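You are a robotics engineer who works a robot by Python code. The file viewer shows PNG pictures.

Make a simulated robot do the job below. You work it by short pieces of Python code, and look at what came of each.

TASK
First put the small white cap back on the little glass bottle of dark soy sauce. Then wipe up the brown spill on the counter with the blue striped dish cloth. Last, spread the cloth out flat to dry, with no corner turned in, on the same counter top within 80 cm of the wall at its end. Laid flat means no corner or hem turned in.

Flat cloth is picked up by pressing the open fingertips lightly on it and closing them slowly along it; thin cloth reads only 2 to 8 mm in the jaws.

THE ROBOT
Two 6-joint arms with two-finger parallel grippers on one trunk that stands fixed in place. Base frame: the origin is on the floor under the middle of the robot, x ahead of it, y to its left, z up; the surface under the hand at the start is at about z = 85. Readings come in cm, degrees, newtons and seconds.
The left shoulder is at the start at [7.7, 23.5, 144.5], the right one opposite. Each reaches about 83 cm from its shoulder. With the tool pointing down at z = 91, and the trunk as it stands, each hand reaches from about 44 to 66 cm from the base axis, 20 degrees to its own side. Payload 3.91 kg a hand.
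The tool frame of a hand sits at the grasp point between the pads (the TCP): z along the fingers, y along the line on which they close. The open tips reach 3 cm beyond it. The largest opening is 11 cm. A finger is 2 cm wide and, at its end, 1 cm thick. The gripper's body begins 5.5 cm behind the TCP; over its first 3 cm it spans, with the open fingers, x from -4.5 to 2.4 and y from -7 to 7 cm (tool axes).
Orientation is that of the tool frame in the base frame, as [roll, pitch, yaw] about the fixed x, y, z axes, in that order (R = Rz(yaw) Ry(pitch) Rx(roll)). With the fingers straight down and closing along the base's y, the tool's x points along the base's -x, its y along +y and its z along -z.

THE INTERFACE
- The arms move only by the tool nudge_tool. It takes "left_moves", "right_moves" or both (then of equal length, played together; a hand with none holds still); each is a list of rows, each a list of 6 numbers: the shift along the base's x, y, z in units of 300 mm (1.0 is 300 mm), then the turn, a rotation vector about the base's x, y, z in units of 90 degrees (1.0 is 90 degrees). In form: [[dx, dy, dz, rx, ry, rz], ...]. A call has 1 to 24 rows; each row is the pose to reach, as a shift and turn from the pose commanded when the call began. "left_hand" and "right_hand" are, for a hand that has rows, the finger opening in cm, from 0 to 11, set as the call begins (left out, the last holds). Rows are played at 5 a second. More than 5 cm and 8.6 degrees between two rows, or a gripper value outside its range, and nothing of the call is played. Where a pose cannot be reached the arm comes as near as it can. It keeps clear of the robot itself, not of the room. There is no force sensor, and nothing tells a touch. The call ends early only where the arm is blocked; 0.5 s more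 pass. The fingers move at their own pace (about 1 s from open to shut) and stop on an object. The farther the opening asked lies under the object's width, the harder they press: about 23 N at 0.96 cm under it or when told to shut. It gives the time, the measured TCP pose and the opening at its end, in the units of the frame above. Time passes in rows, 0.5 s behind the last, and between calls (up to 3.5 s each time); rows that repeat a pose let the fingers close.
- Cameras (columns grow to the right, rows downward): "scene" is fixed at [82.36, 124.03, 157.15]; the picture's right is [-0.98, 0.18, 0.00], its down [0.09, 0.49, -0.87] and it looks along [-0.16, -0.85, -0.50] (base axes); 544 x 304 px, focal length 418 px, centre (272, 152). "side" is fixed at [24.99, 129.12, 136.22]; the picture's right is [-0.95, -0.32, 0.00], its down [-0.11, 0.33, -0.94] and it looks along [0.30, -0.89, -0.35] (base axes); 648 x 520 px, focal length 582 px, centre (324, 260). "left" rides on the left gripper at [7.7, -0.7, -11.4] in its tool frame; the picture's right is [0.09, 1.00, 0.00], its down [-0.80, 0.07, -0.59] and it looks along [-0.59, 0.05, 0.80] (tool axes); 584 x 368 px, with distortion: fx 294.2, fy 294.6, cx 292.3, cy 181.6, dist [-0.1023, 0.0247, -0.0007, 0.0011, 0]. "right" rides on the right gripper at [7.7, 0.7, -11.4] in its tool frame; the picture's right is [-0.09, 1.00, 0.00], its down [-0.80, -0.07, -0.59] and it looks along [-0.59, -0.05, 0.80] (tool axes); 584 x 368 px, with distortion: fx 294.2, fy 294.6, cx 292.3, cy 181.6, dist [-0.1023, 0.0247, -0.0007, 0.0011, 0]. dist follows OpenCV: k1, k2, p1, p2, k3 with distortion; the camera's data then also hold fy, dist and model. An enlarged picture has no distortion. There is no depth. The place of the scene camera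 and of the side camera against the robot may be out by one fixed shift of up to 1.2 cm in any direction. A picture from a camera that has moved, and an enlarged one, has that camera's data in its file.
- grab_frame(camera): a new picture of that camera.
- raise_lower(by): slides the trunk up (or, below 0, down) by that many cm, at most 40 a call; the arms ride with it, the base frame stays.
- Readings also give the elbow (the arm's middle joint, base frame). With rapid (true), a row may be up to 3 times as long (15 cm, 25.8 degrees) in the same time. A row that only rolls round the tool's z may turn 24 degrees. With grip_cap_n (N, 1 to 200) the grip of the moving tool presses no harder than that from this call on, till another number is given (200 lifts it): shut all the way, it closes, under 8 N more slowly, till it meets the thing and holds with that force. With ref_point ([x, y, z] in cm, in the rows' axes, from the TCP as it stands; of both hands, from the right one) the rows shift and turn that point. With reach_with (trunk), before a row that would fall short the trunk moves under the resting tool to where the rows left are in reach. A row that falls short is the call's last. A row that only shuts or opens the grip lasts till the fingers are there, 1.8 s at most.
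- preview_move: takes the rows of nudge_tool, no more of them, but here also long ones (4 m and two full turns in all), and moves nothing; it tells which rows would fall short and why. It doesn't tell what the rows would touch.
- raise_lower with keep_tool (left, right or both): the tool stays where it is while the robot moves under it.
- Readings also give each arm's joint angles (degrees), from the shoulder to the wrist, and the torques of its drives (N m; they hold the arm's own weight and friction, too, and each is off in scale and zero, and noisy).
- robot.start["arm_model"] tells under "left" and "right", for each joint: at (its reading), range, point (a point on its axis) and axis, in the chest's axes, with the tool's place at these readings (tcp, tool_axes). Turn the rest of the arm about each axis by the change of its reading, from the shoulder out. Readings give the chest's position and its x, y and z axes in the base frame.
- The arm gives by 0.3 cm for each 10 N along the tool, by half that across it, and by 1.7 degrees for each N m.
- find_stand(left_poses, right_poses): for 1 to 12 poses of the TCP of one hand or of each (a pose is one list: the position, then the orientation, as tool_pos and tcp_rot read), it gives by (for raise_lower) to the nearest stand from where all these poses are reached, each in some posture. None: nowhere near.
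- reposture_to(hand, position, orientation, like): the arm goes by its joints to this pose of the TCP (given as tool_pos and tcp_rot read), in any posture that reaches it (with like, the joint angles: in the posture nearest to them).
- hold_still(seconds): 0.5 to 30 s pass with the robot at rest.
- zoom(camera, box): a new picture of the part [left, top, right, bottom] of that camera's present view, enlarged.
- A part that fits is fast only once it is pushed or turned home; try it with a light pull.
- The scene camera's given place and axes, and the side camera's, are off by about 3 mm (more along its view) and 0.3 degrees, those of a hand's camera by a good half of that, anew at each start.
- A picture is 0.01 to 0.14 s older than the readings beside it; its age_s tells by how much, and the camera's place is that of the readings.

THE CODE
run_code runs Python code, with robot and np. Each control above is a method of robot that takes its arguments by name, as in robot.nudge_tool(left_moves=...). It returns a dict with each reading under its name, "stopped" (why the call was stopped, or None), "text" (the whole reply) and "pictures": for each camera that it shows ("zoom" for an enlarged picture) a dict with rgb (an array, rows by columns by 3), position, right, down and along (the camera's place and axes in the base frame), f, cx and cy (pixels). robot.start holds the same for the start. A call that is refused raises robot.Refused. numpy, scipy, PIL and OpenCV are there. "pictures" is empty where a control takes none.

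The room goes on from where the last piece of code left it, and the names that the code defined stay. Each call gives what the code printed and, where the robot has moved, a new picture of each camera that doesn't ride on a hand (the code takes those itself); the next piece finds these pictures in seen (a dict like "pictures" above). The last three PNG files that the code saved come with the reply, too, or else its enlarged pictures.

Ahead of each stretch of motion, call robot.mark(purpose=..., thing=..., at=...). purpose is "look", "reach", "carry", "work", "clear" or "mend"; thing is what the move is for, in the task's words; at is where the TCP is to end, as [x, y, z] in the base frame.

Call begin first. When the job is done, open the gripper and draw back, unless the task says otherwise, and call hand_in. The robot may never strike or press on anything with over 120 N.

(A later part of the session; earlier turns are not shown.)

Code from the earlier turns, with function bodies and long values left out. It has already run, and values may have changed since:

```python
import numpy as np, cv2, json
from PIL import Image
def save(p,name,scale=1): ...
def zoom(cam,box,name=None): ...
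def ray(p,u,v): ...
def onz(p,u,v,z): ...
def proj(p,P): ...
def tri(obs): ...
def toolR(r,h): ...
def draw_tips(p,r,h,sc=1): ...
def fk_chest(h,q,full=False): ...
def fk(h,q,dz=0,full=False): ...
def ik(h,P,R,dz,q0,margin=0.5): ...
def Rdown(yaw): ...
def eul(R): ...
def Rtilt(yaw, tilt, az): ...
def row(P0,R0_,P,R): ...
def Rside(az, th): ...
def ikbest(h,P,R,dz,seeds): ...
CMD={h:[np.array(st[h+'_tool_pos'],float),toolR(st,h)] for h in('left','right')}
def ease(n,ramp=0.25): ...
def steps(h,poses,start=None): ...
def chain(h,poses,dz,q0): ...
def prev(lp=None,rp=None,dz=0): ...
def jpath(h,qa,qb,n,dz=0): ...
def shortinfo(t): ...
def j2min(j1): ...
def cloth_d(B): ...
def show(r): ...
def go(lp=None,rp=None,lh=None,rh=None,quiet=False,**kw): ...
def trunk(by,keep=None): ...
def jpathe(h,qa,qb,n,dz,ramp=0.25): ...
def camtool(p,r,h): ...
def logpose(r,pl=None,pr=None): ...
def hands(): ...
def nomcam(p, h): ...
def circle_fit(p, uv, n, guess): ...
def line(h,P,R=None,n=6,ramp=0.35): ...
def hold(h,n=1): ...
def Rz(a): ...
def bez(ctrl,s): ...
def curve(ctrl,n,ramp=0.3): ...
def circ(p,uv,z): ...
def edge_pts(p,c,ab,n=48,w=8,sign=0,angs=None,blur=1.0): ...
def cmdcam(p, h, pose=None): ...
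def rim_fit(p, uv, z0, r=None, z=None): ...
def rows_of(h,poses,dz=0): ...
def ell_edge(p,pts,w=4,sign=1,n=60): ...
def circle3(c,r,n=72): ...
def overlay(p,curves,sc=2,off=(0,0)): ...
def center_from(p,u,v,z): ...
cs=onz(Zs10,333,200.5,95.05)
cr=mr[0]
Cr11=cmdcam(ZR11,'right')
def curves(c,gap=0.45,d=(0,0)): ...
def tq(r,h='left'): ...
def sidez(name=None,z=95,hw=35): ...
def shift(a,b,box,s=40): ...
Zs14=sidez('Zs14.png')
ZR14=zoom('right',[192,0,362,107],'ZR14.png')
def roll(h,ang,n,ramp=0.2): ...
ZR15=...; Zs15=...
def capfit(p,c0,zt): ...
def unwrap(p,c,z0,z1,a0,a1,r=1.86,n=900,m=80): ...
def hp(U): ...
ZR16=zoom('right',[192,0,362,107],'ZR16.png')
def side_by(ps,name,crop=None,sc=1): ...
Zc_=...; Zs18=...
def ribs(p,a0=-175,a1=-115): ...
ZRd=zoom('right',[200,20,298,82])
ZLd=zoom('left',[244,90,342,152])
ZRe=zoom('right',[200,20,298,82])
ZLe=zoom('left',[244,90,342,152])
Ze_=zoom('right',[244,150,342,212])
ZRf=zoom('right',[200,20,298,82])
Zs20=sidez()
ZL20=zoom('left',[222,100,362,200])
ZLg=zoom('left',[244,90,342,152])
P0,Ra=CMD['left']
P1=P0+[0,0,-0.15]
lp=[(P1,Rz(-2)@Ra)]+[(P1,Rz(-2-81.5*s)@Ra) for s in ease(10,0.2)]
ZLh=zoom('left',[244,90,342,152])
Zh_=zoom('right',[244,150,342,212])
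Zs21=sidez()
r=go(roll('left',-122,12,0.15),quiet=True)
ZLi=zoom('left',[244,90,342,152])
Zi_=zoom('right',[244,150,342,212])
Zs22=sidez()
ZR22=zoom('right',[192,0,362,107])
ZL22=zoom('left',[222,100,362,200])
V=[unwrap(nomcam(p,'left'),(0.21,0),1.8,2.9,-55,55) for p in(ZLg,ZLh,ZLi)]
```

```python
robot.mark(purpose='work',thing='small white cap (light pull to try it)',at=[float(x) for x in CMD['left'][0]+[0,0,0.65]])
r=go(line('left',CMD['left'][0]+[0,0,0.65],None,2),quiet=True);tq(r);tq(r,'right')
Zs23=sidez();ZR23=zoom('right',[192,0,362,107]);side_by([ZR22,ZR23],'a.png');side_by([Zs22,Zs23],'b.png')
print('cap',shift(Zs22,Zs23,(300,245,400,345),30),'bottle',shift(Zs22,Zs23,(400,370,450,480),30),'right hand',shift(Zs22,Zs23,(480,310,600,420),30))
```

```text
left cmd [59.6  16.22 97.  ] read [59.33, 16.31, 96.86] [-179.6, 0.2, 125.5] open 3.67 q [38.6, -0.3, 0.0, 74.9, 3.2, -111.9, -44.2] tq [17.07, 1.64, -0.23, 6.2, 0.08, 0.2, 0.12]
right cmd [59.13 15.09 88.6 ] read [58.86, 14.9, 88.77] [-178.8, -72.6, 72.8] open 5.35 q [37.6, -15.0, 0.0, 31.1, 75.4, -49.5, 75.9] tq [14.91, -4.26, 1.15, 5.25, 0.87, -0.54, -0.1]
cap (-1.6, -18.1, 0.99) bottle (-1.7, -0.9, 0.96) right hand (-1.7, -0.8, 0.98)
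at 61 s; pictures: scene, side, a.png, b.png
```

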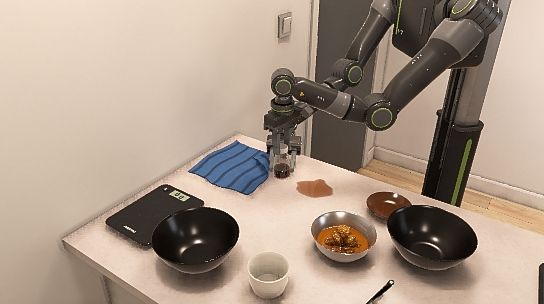

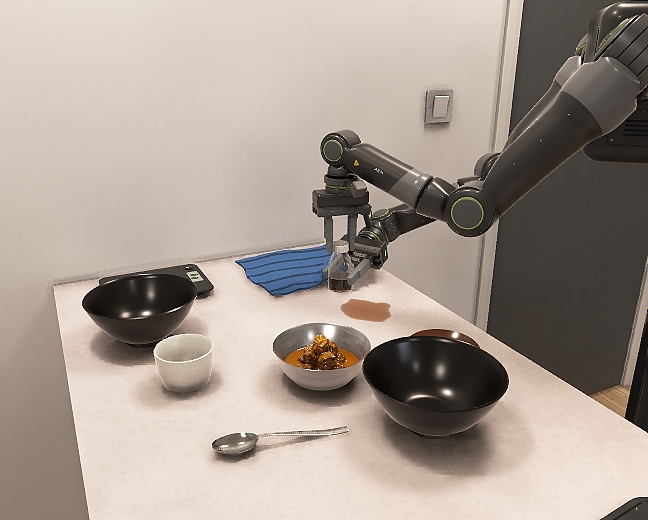

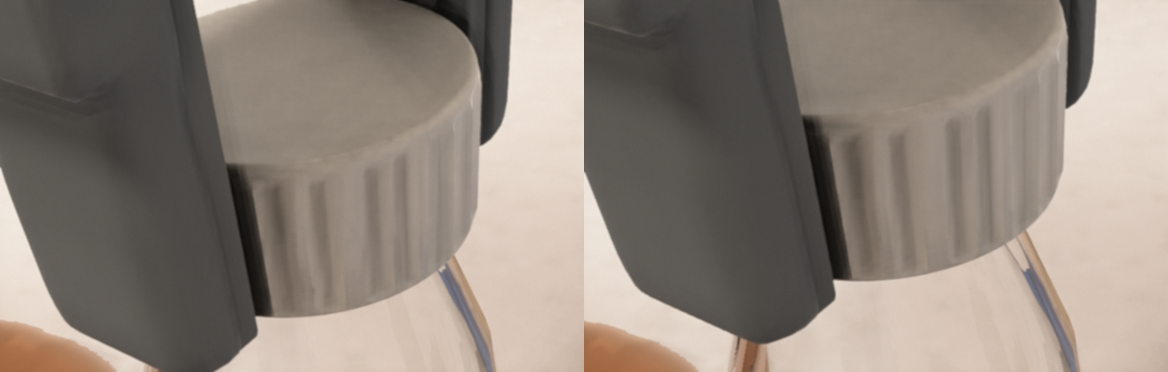

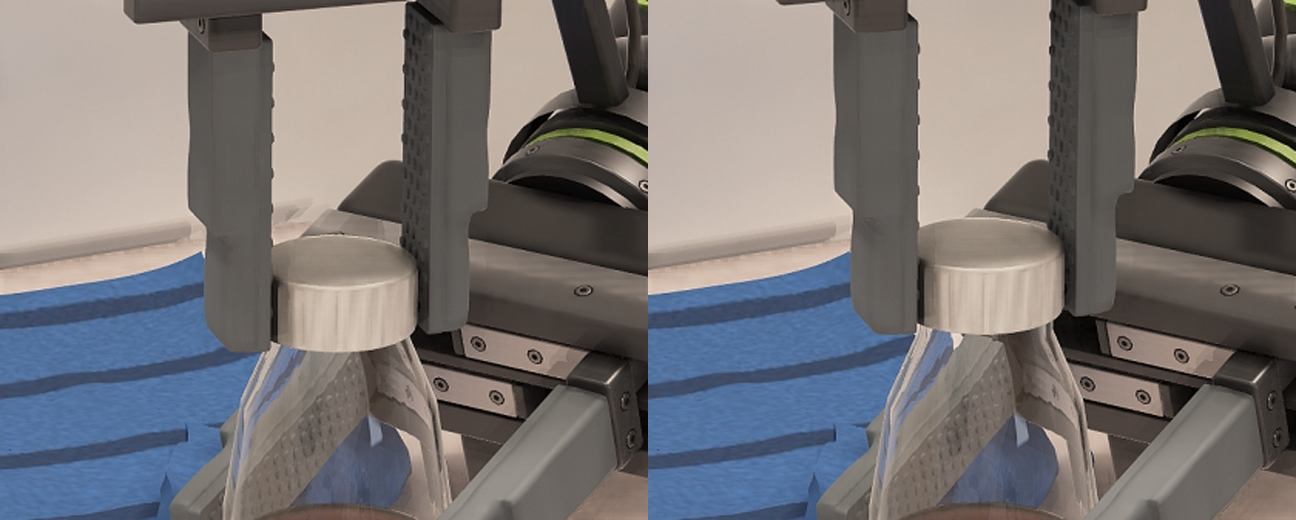

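```python
P0,Ra=CMD['left']; d=np.array([-0.13,0.10,0])
robot.mark(purpose='work',thing='small white cap (press it home)',at=[float(x) for x in P0+d+[0,0,-1.25]])
r=go([(P0+d+[0,0,z],Ra) for z in(-0.15,-0.45,-0.75,-1.05,-1.25,-1.25)],quiet=True);tq(r);tq(r,'right')
Zs24=sidez();ZR24=zoom('right',[192,0,362,107]);side_by([ZR22,ZR24],'a.png');side_by([Zs22,Zs24],'b.png')
print('cap',shift(Zs22,Zs24,(300,245,400,345),30),'hand',shift(Zs22,Zs24,(400,40,495,215),30),'bottle',shift(Zs22,Zs24,(400,370,450,480),30),'right hand',shift(Zs22,Zs24,(480,310,600,420),30))
print('cap in right cam',shift(ZR22,ZR24,(270,120,490,325),30))
ZL24=zoom('left',[222,100,362,200]);print(capfit(ZL24,(0.2,0),1.7))
```

```text
left cmd [59.47 16.32 95.75] read [59.22, 16.46, 96.35] [180.0, 0.3, 125.4] open 3.67 q [38.0, -0.3, 0.0, 74.6, 3.0, -111.0, -44.4] tq [10.64, 0.9, -0.05, 2.62, 0.07, 1.07, 0.0]
right cmd [59.13 15.09 88.6 ] read [58.83, 14.9, 88.76] [-179.2, -72.6, 73.1] open 5.35 q [38.0, -14.9, 0.0, 30.2, 76.2, -49.3, 75.2] tq [15.74, -5.54, 1.11, 5.36, 1.19, -1.33, -0.08]
cap (3.6, 2.3, 0.99) hand (4.1, 1.5, 0.96) bottle (-0.6, -0.2, 0.97) right hand (-0.3, 0.1, 0.99)
cap in right cam (-13.8, -2.3, 0.89)
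(array([ 0.21, -0.  ,  1.71]), 0.003)
at 62 s; pictures: scene, side, a.png, b.png
```

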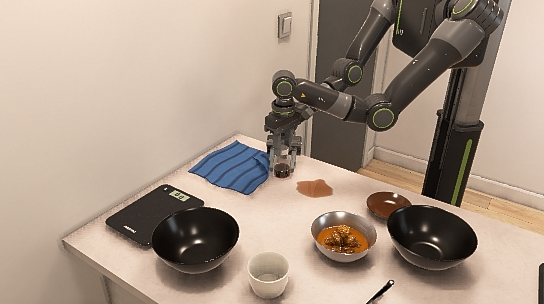

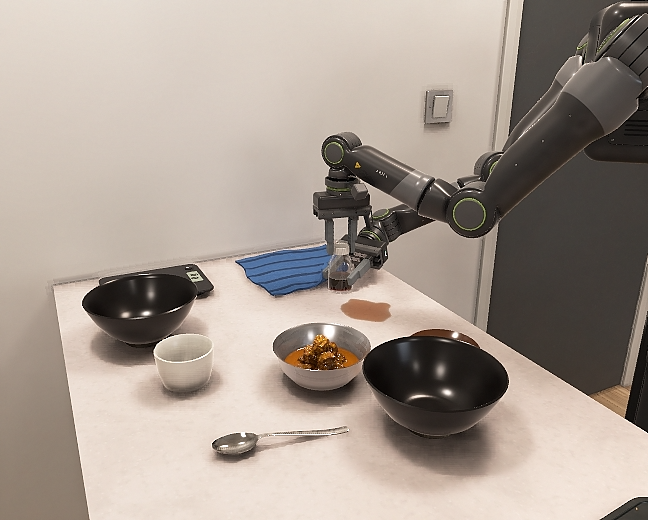

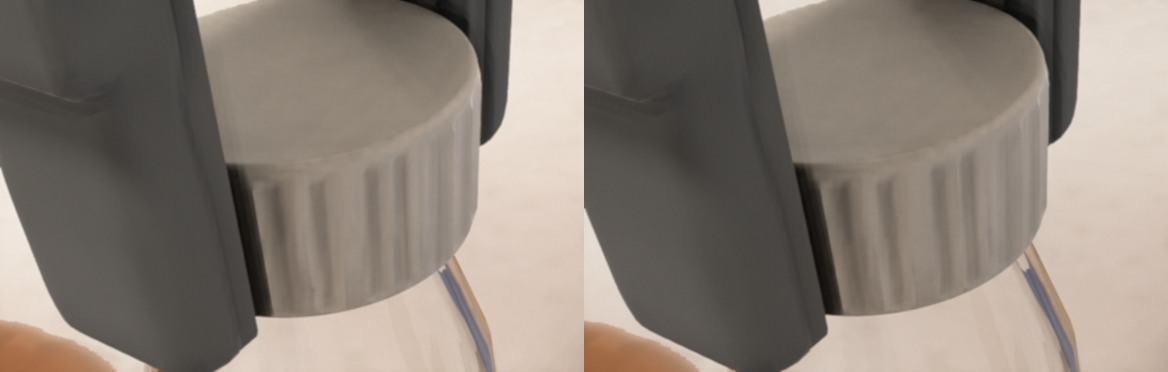

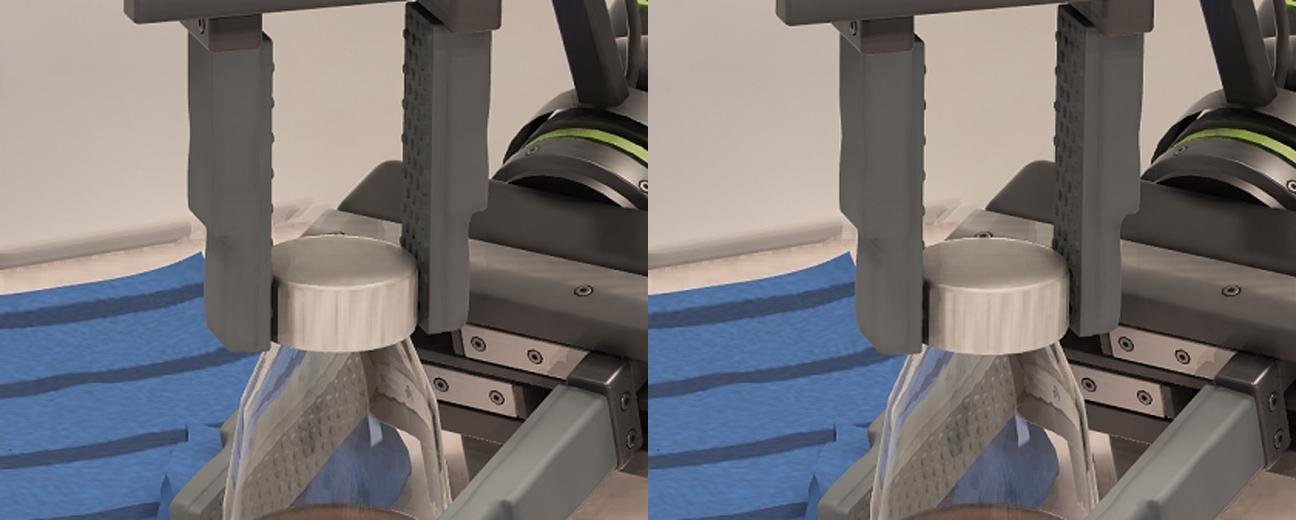

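```python
P0,Ra=CMD['left']
robot.mark(purpose='work',thing='small white cap (light pull to try it)',at=[float(P0[0]),float(P0[1]),96.8])
r=go(line('left',[P0[0],P0[1],96.8],None,4),quiet=True);tq(r);tq(r,'right')
Zs25=sidez();ZR25=zoom('right',[192,0,362,107]);side_by([ZR24,ZR25],'a.png');side_by([Zs24,Zs25],'b.png')
print('cap',shift(Zs24,Zs25,(300,245,400,345),30),'hand',shift(Zs24,Zs25,(400,40,495,215),30),'bottle',shift(Zs24,Zs25,(400,370,450,480),30),'right hand',shift(Zs24,Zs25,(480,310,600,420),30))
print('cap in right cam',shift(ZR24,ZR25,(270,120,490,325),40))
```

```text
left cmd [59.47 16.32 96.8 ] read [59.22, 16.31, 96.74] [-179.9, 0.2, 125.6] open 3.67 q [38.0, -0.3, 0.0, 75.5, 3.1, -111.9, -44.3] tq [16.66, 1.78, 0.03, 6.3, 0.03, -0.06, 0.08]
right cmd [59.13 15.09 88.6 ] read [58.84, 14.9, 88.76] [-179.3, -72.6, 73.3] open 5.35 q [37.6, -15.0, 0.0, 31.2, 75.4, -49.6, 75.8] tq [14.6, -4.68, 1.1, 5.38, 0.94, -0.24, -0.03]
cap (3.0, -12.3, 0.99) hand (2.5, -11.8, 0.93) bottle (-0.1, -0.2, 0.98) right hand (-0.9, -0.6, 0.98)
cap in right cam (-5.5, -19.3, 0.95)
at 63 s; pictures: scene, side, a.png, b.png
```

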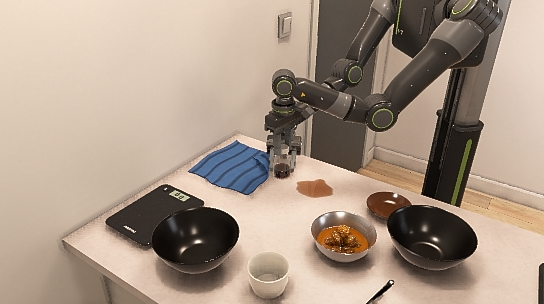

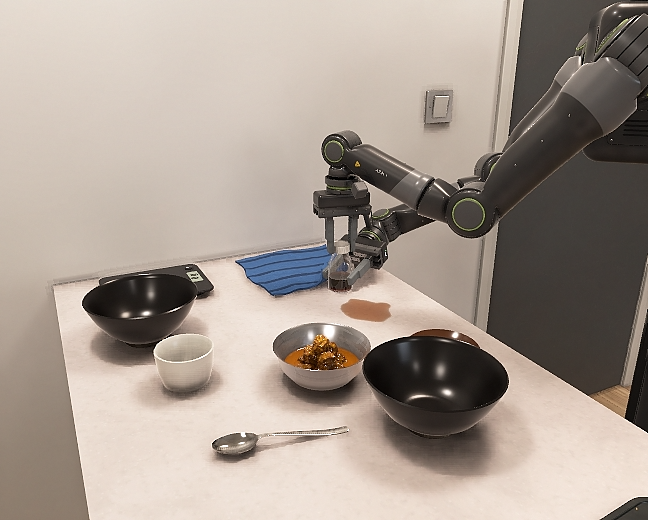

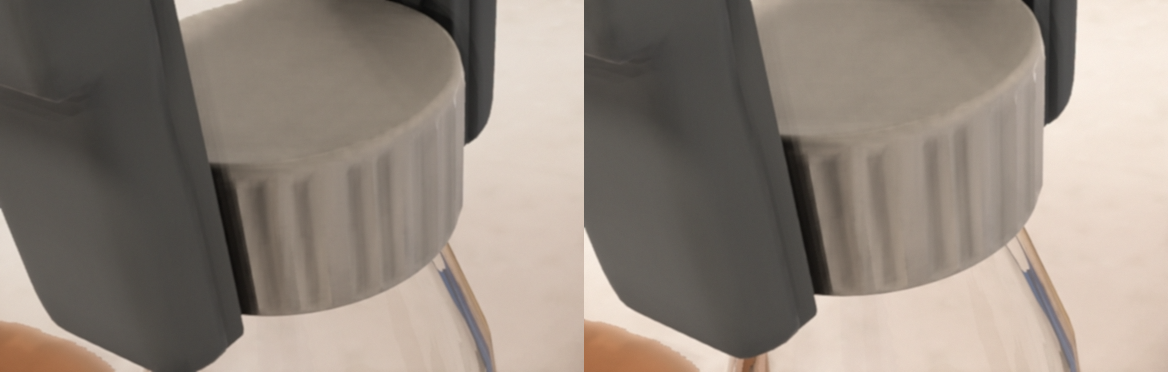

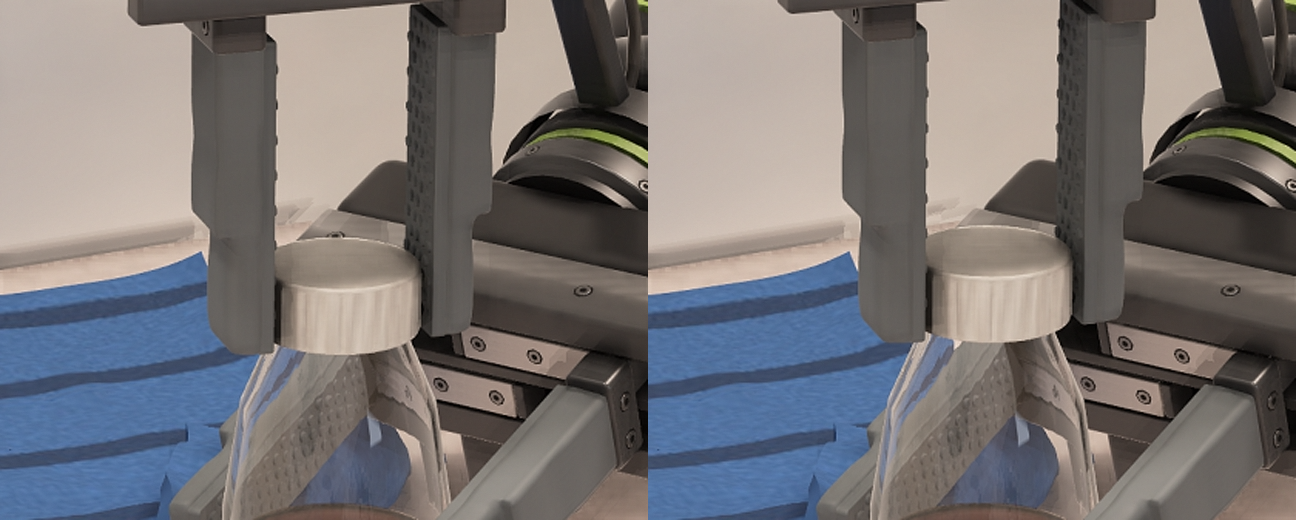

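```python
P0,Ra=CMD['left']; Pa=np.array([59.54,16.32,96.48]); Pp=np.array([59.24,16.30,94.9])
robot.mark(purpose='work',thing='small white cap (press it home)',at=[float(x) for x in Pp])
r=go([(Pa,Ra)]+[(Pa+(Pp-Pa)*s,Ra) for s in(0.2,0.45,0.7,0.9,1,1)],quiet=True);tq(r);tq(r,'right')
Zs26=sidez();ZR26=zoom('right',[192,0,362,107]);side_by([ZR24,ZR26],'a.png');side_by([Zs24,Zs26],'b.png')
print('cap',shift(Zs24,Zs26,(300,245,400,345),30),'hand',shift(Zs24,Zs26,(400,40,495,215),60),'bottle',shift(Zs24,Zs26,(400,370,450,480),30),'right hand',shift(Zs24,Zs26,(480,310,600,420),30))
print('cap in right cam',shift(ZR24,ZR26,(270,120,490,325),40))
```

```text
left cmd [59.24 16.3  94.9 ] read [59.16, 16.35, 95.97] [179.8, 0.5, 125.5] open 3.68 q [37.5, -0.6, 0.0, 74.6, 2.7, -110.1, -44.5] tq [5.27, -0.28, -0.19, 0.46, 0.09, 0.39, 0.05]
right cmd [59.13 15.09 88.6 ] read [58.82, 14.89, 88.76] [-179.5, -72.6, 73.2] open 5.35 q [38.0, -14.9, 0.0, 30.2, 76.2, -49.2, 75.1] tq [14.92, -5.55, 1.09, 6.25, 1.12, -1.21, -0.05]
cap (4.6, 0.3, 0.99) hand (6.3, 1.4, 0.9) bottle (0.8, 0.1, 0.98) right hand (0.8, 0.1, 0.99)
cap in right cam (1.8, 4.5, 0.72)
at 64 s; pictures: scene, side, a.png, b.png
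```

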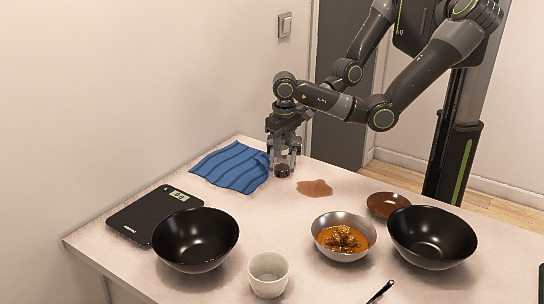

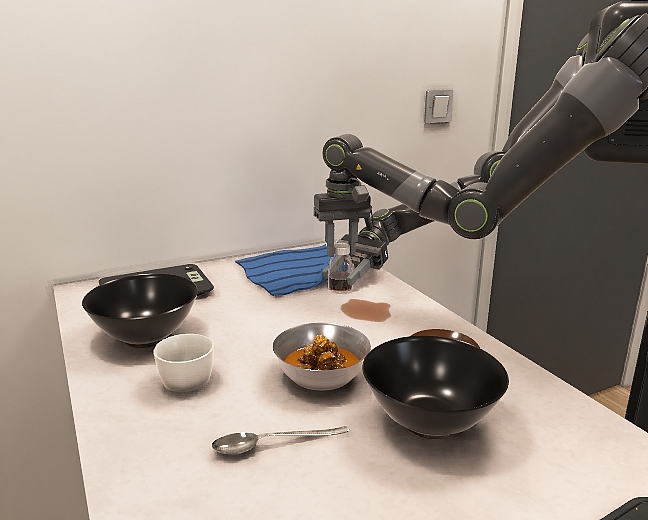

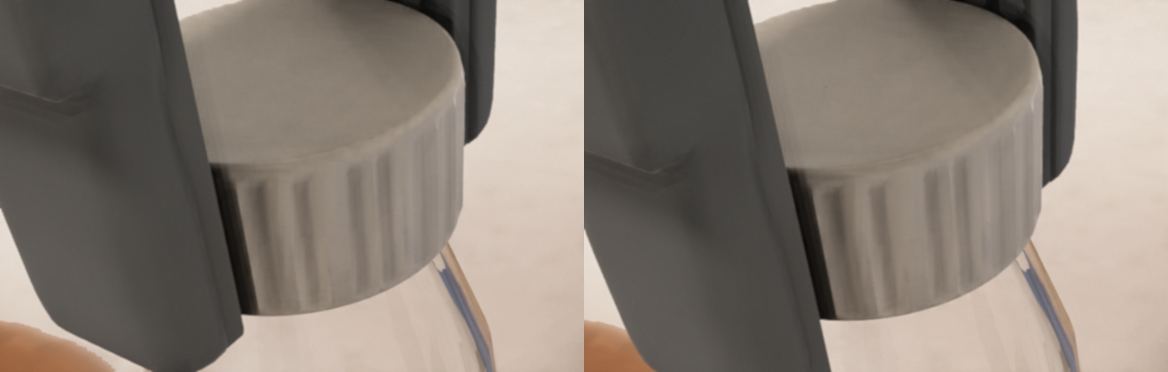

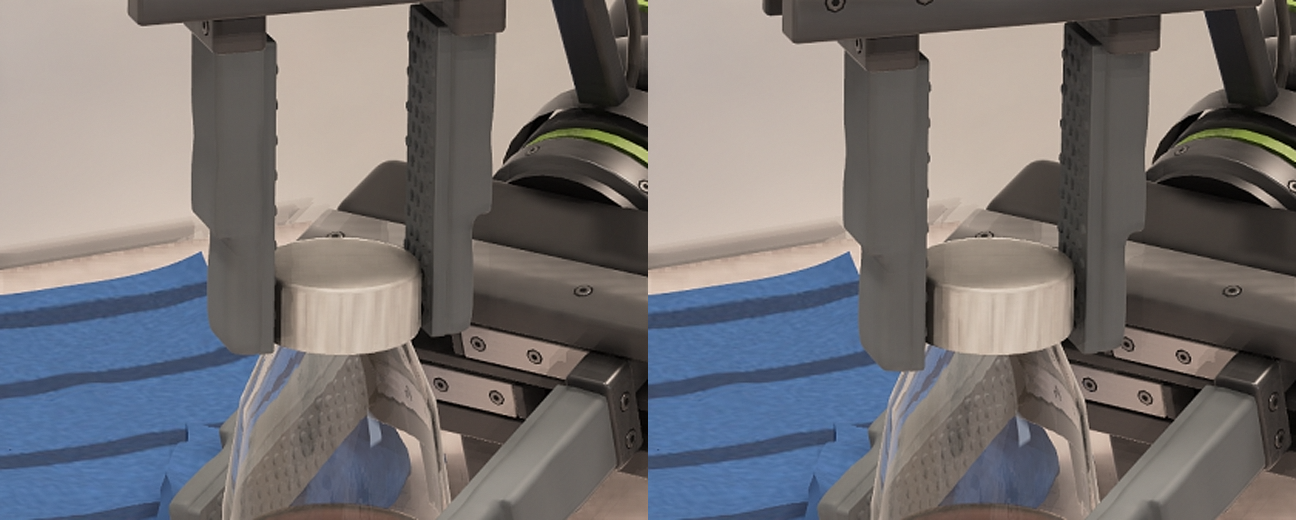

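```python
P0,Ra=CMD['left']
robot.mark(purpose='work',thing='small white cap (light pull to try it)',at=[59.45,16.32,96.4])
r=go(line('left',[59.45,16.32,96.4],None,5),quiet=True);tq(r);tq(r,'right')
Zs27=sidez();ZR27=zoom('right',[192,0,362,107]);side_by([ZR26,ZR27],'a.png');side_by([Zs26,Zs27],'b.png')
print('cap',shift(Zs26,Zs27,(300,245,400,345),30),'hand',shift(Zs26,Zs27,(400,40,495,235),30),'bottle',shift(Zs26,Zs27,(400,370,450,480),30),'right hand',shift(Zs26,Zs27,(480,310,600,420),30))
print('cap in right cam',shift(ZR26,ZR27,(270,120,470,325),40))
```

```text
left cmd [59.45 16.32 96.4 ] read [59.2, 16.37, 96.42] [-179.8, 0.2, 125.6] open 3.7 q [37.9, -0.4, 0.0, 75.2, 3.0, -111.5, -44.3] tq [16.22, 1.8, -0.17, 5.87, 0.04, -0.05, 0.06]
right cmd [59.13 15.09 88.6 ] read [58.84, 14.91, 88.76] [-179.3, -72.5, 73.3] open 5.35 q [37.6, -15.1, 0.0, 31.1, 75.3, -49.5, 75.8] tq [15.44, -4.57, 1.24, 5.28, 0.98, -0.3, 0.01]
cap (-0.1, -20.9, 0.99) hand (-2.9, -0.8, 0.94) bottle (-1.0, -0.2, 0.97) right hand (-1.3, -0.4, 0.98)
cap in right cam (-4.4, -40.0, 0.83)
at 66 s; pictures: scene, side, a.png, b.png
```

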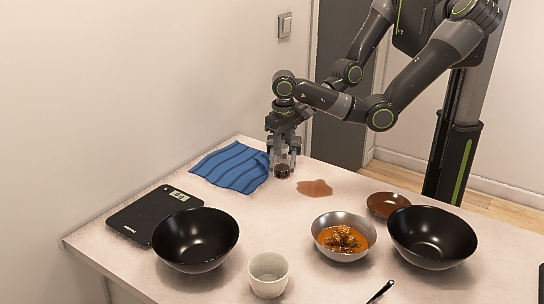

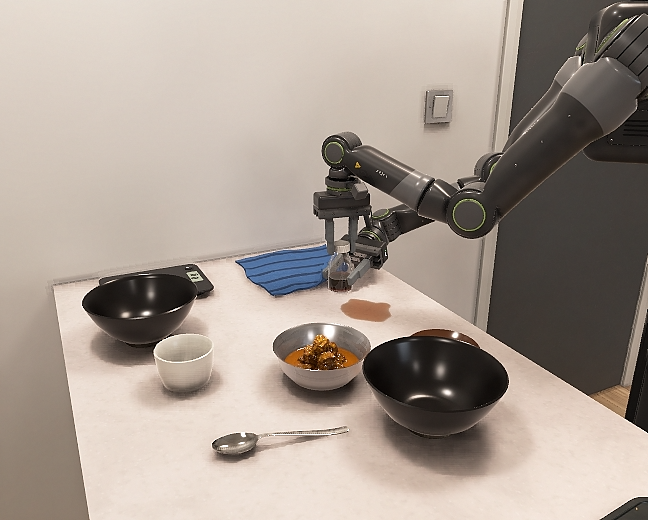

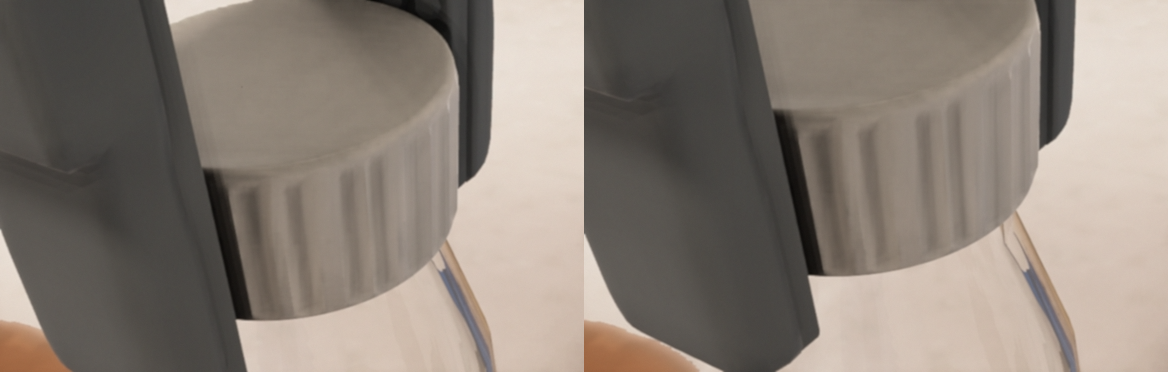

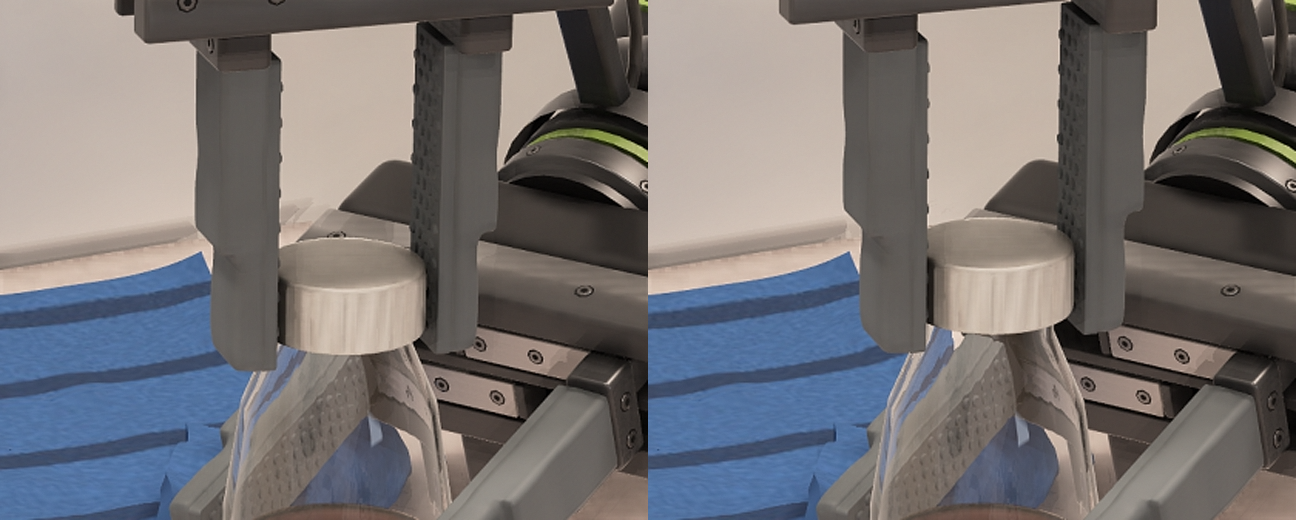

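```python
def sil(p,c,r,side):
    q=proj(p,circle3(c,r,361)); return q[:,0].max() if side>0 else q[:,0].min()
Cr=cmdcam(ZR14,'right')
for rr in(1.86,1.9):
    print(rr,'right cam edge',[round(sil(Cr,cr+[0,0,z],rr,1),1) for z in(0.1,-0.5,-1.1)],'side edges',round(sil(Zs14,cs+[0,0,-0.5],rr,-1),1),round(sil(Zs14,cs+[0,0,-0.5],rr,1),1))
print('neck in ZR11',sil(Cr11,cr,1.55,1),'side',sil(Zs14,cs,1.55,-1),sil(Zs14,cs,1.55,1))
for d in([0.1,0,0],[0,0.1,0],[0,0,0.1]):
    c=cr+[0,0,-1.27];q0=proj(Cr,circle3(c,1.88,361));q1=proj(Cr,circle3(c+d,1.88,361))
    s0=proj(Zs14,circle3(cs+[0,0,-1.27],1.88,361));s1=proj(Zs14,circle3(cs+[0,0,-1.27]+d,1.88,361))
    print(d,'right du,dv',(q1.max(0)-q0.max(0)).round(1),'side',(s1.max(0)-s0.max(0)).round(1))
im1=overlay(cmdcam(ZR24,'right'),[(circle3(cr+[0,0,z],1.88),(255,0,0)) for z in(0.1,-1.27)]+[(circle3(cr,1.55),(0,255,0))])
im2=overlay(Zs18,[(circle3(cs+[0,0,z],1.88),(255,0,0)) for z in(0.1,-1.27)]+[(circle3(cs,1.55),(0,255,0))])
Image.fromarray(im1).save('a.png');Image.fromarray(im2[380:860,380:960]).resize((1160,960)).save('b.png')
```

```text
1.86 right cam edge [np.float64(457.6), np.float64(457.0), np.float64(456.4)] side edges 258.9 420.1
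1.9 right cam edge [np.float64(461.6), np.float64(460.8), np.float64(460.0)] side edges 257.2 421.8
neck in ZR11 465.76875011294635 side 272.44533046668397 406.9756850684447
[0.1, 0, 0] right du,dv [ 8.3 -2.5] side [-4.2 -0.5]
[0, 0.1, 0] right du,dv [-3.3 -5.5] side [-1.2  1.4]
[0, 0, 0.1] right du,dv [ 0.1 -8.2] side [ 0.1 -4.1]
at 66 s; pictures: a.png, b.png
```

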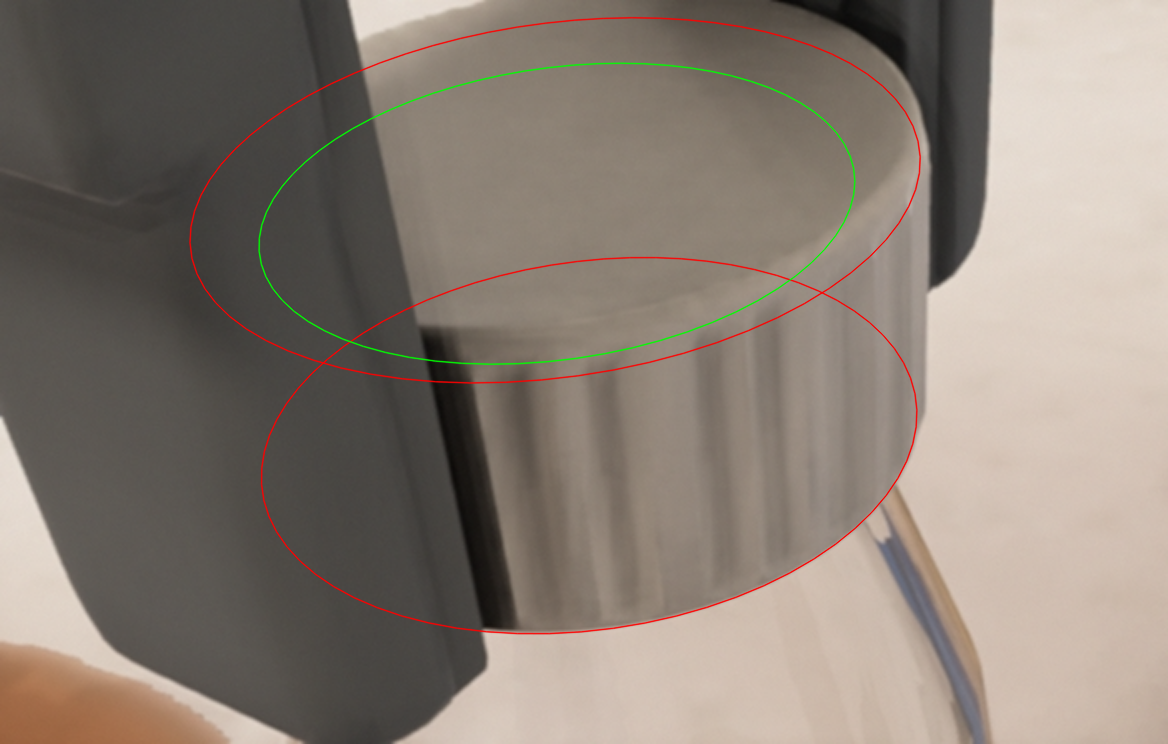

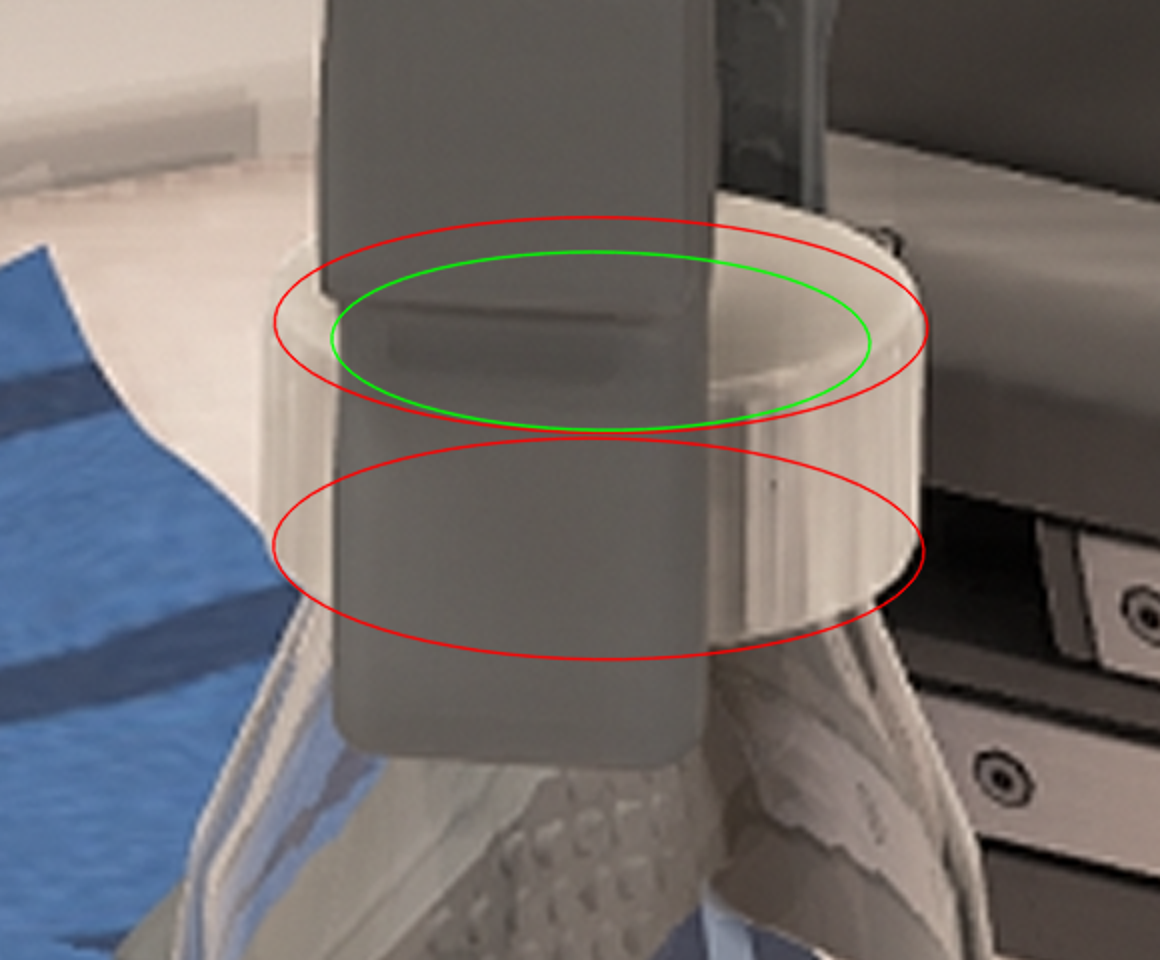

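```python
def capstate(tag=''):
    Zs_=sidez();ZR_=zoom('right',[192,0,362,107]);return Zs_,ZR_
P0,Ra=CMD['left']; AX=np.array([59.53,16.28])
robot.mark(purpose='mend',thing='small white cap',at=[59.53,16.28,96.2])
r=go(line('left',np.r_[AX,96.0],None,2),quiet=True)
r=go(hold('left'),lh=5.0,quiet=True)
P0,Ra=CMD['left'];P1=np.r_[AX,96.6]
lp=[(P0+(P1-P0)*0.5,Rz(3)@Ra),(P1,Rz(10)@Ra)]+[(P1,Rz(10+195.5*s)@Ra) for s in ease(11,0.15)]
print(steps('left',lp))
r=go(lp,quiet=True)
r=go(hold('left'),lh=0.0,quiet=True);tq(r)
ZL28=zoom('left',[222,100,362,200]);print(capfit(ZL28,(0.2,0),1.8))
Zs28,ZR28=capstate()
side_by([Zs14,Zs28],'b.png');side_by([ZR14,ZR28],'a.png')
```

```text
(np.float64(0.3), np.float64(20.74))
left cmd [59.53 16.28 96.6 ] read [59.35, 16.19, 96.61] [179.6, 0.3, -28.8] open 3.67 q [38.3, -0.4, 0.0, 74.6, 3.0, -111.7, 161.4] tq [16.35, 1.72, -0.09, 6.31, 0.0, 0.11, 0.07]
(array([ 0.21, -0.  ,  1.71]), 0.003)
at 72 s; pictures: scene, side, b.png, a.png
```

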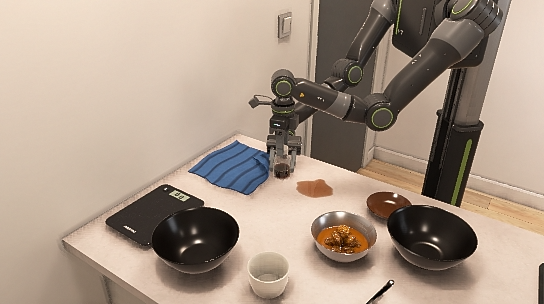

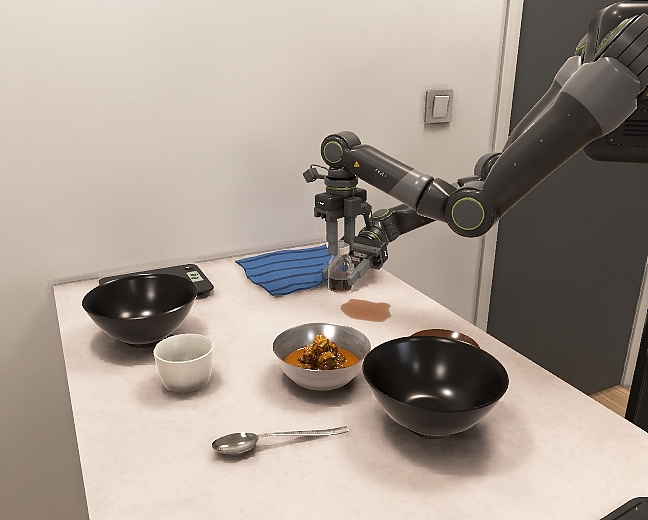

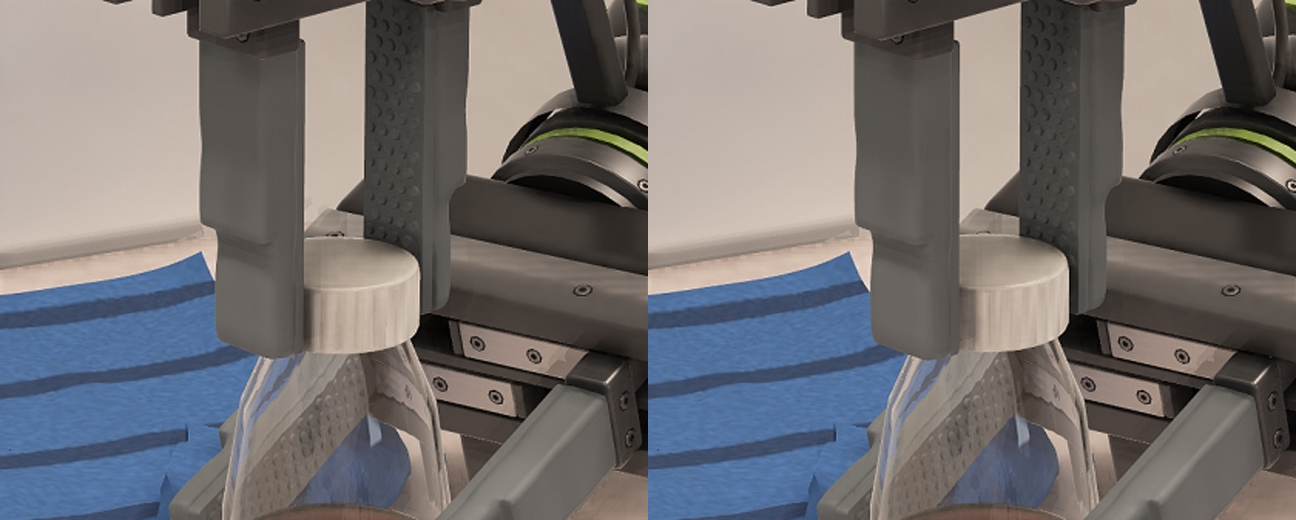

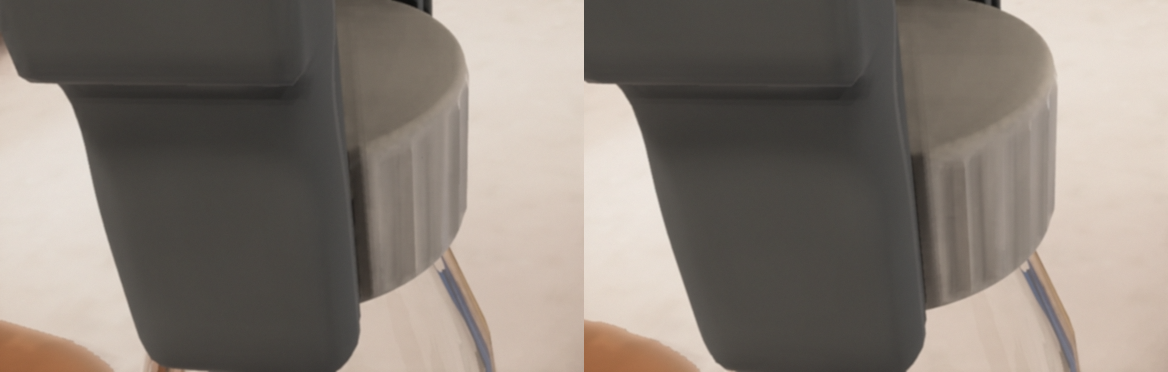

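```python
def edge_u(p,v0,v1,u0,u1,sign):
    g=cv2.GaussianBlur(p['rgb'].astype(np.float32).mean(2),(0,0),0.8)[v0:v1,u0:u1].mean(0);gr=sign*np.gradient(g);i=int(np.argmax(gr[1:-1]))+1
    return round(float(u0+i+0.5*(gr[i-1]-gr[i+1])/(gr[i-1]-2*gr[i]+gr[i+1])),1)
P0,Ra=CMD['left'];A2=np.array([59.52,16.40])
zs=[96.9,97.6,98.2,98.3,98.0,97.4,96.9,96.6,96.35,96.2]
lp=[(np.r_[P0[:2]+(A2-P0[:2])*min(1,(i+1)/3)+[-0.07*max(0,96.6-z)/0.4,0],z],Ra) for i,z in enumerate(zs)]
r=go(lp,quiet=True);tq(r);tq(r,'right')
Zs29,ZR29=capstate()
side_by([Zs14,Zs29],'b.png');side_by([ZR15,ZR29],'a.png')
for a,b in((ZR14,Zs14),(ZR15,Zs15),(ZR28,Zs28),(ZR29,Zs29)): print(edge_u(a,170,200,440,500,1),edge_u(b,280,300,410,432,-1))
```

```text
left cmd [59.45 16.4  96.2 ] read [59.28, 16.45, 96.52] [-180.0, -0.1, -28.9] open 3.67 q [38.0, -0.4, 0.0, 75.0, 2.8, -111.4, 161.2] tq [12.28, 0.51, -0.06, 4.63, 0.08, 0.17, 0.03]
right cmd [59.13 15.09 88.6 ] read [58.82, 14.91, 88.76] [-179.5, -72.6, 73.5] open 5.35 q [37.6, -15.1, 0.0, 31.0, 75.5, -49.5, 75.7] tq [15.26, -4.16, 1.08, 5.18, 1.08, -0.58, 0.01]
466.7 419.2
461.9 420.4
470.6 420.6
467.1 418.0
at 74 s; pictures: scene, side, b.png, a.png
```

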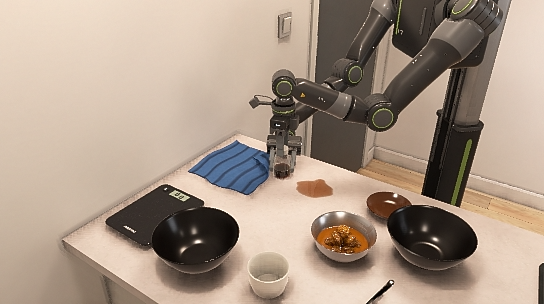

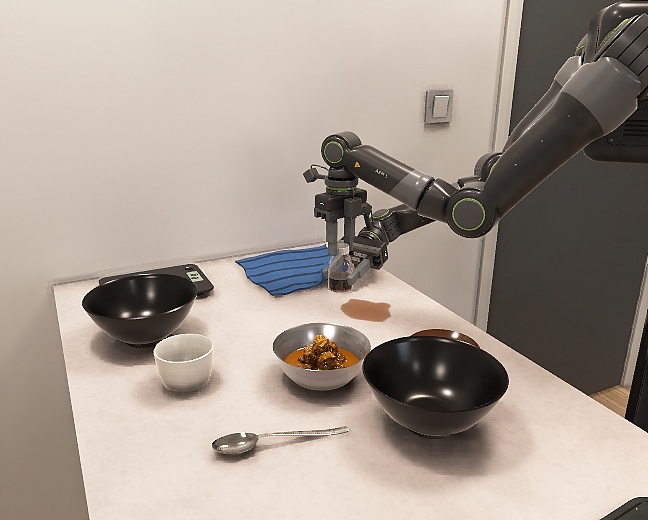

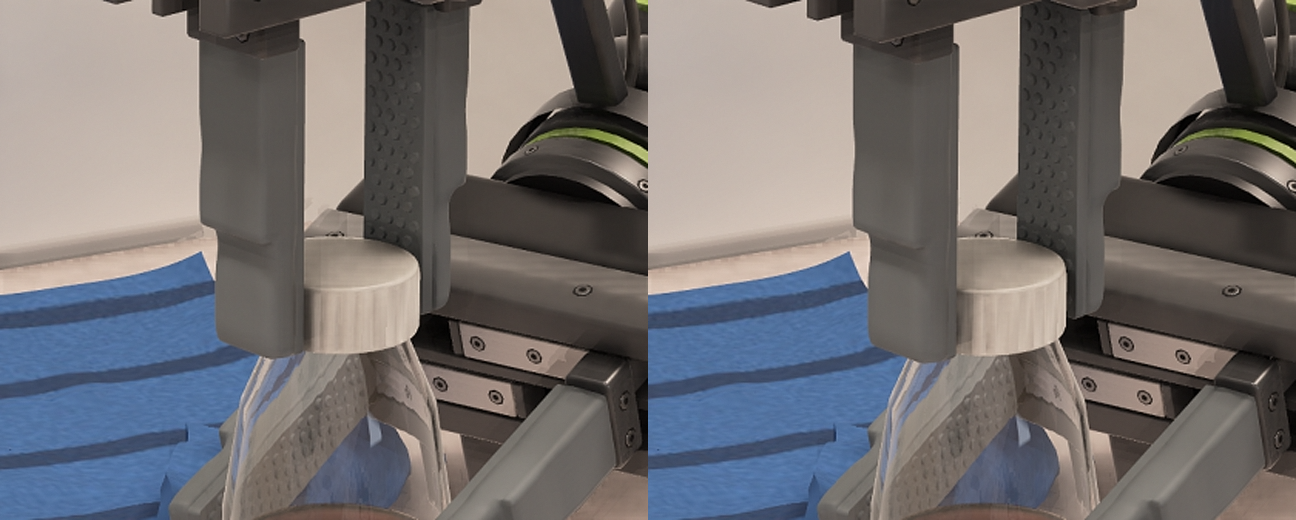

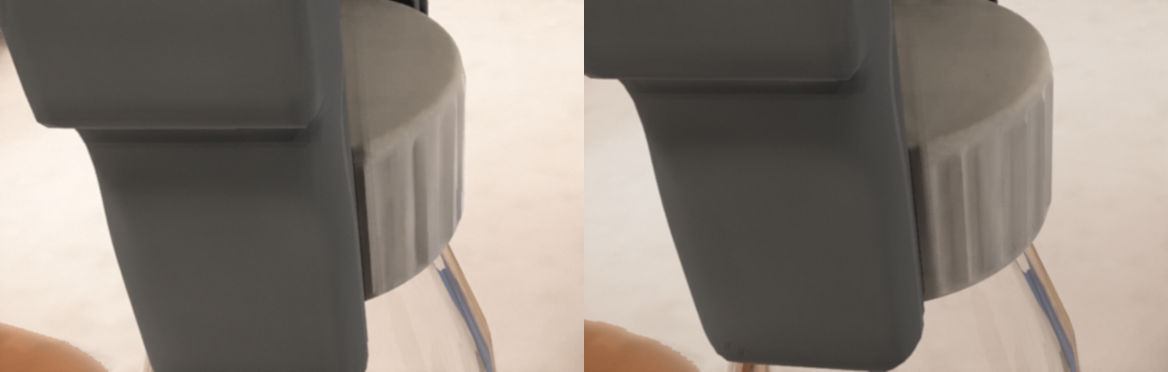

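```python
HIST=[]
def snap(r,tag):
    Zs_,ZR_=capstate(); ZL_=zoom('left',[244,90,342,152]); ZLw=zoom('left',[222,100,362,200])
    f=capfit(ZLw,(0.21,0),1.8)
    HIST.append(dict(tag=tag,Zs=Zs_,ZR=ZR_,ZL=ZL_,ZLw=ZLw,f=f,r=r))
    tq(r);tq(r,'right');print(tag,'cmd yaw',eul(CMD['left'][1])[2],'cap in hand',f)
def histpic(k=3):
    H=HIST[-k:]
    Image.fromarray(np.hstack([h['Zs']['rgb'][150:420,170:500] for h in H]).astype(np.uint8)).save('a.png')
    Image.fromarray(np.hstack([h['ZR']['rgb'][:,100:520] for h in H]).astype(np.uint8)).save('c.png')
    V=[unwrap(nomcam(h['ZL'],'left'),h['f'][0][:2],1.9,3.0,-55,55) for h in H]
    Image.fromarray(np.vstack([np.vstack([hp(u),np.zeros((6,900),np.uint8)]) for u in V])).save('b.png')
snap(r,'0')
robot.mark(purpose='work',thing='small white cap',at=[float(x) for x in CMD['left'][0]])
r=go(roll('left',-58,5),quiet=True);snap(r,'58');histpic()
```

```text
left cmd [59.45 16.4  96.2 ] read [59.28, 16.45, 96.52] [-180.0, -0.1, -28.9] open 3.67 q [38.0, -0.4, 0.0, 75.0, 2.8, -111.4, 161.2] tq [12.28, 0.51, -0.06, 4.63, 0.08, 0.17, 0.03]
right cmd [59.13 15.09 88.6 ] read [58.82, 14.91, 88.76] [-179.5, -72.6, 73.5] open 5.35 q [37.6, -15.1, 0.0, 31.0, 75.5, -49.5, 75.7] tq [15.26, -4.16, 1.08, 5.18, 1.08, -0.58, 0.01]
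0 cmd yaw -29.0 cap in hand (array([ 0.22, -0.  ,  1.71]), 0.003)
left cmd [59.45 16.4  96.2 ] read [59.25, 16.47, 96.51] [-179.6, 0.1, -86.7] open 3.67 q [37.9, -0.4, 0.0, 75.2, 2.5, -111.2, 103.1] tq [12.84, 0.82, 0.01, 3.69, 0.32, 0.4, -0.06]
right cmd [59.13 15.09 88.6 ] read [58.82, 14.9, 88.76] [-179.3, -72.5, 73.2] open 5.35 q [37.7, -15.0, 0.0, 30.8, 75.6, -49.4, 75.6] tq [15.71, -5.19, 1.11, 5.25, 1.15, -0.69, -0.11]
58 cmd yaw -87.0 cap in hand (array([ 0.22, -0.  ,  1.71]), 0.003)
at 75 s; pictures: scene, side, a.png, c.png, b.png
```

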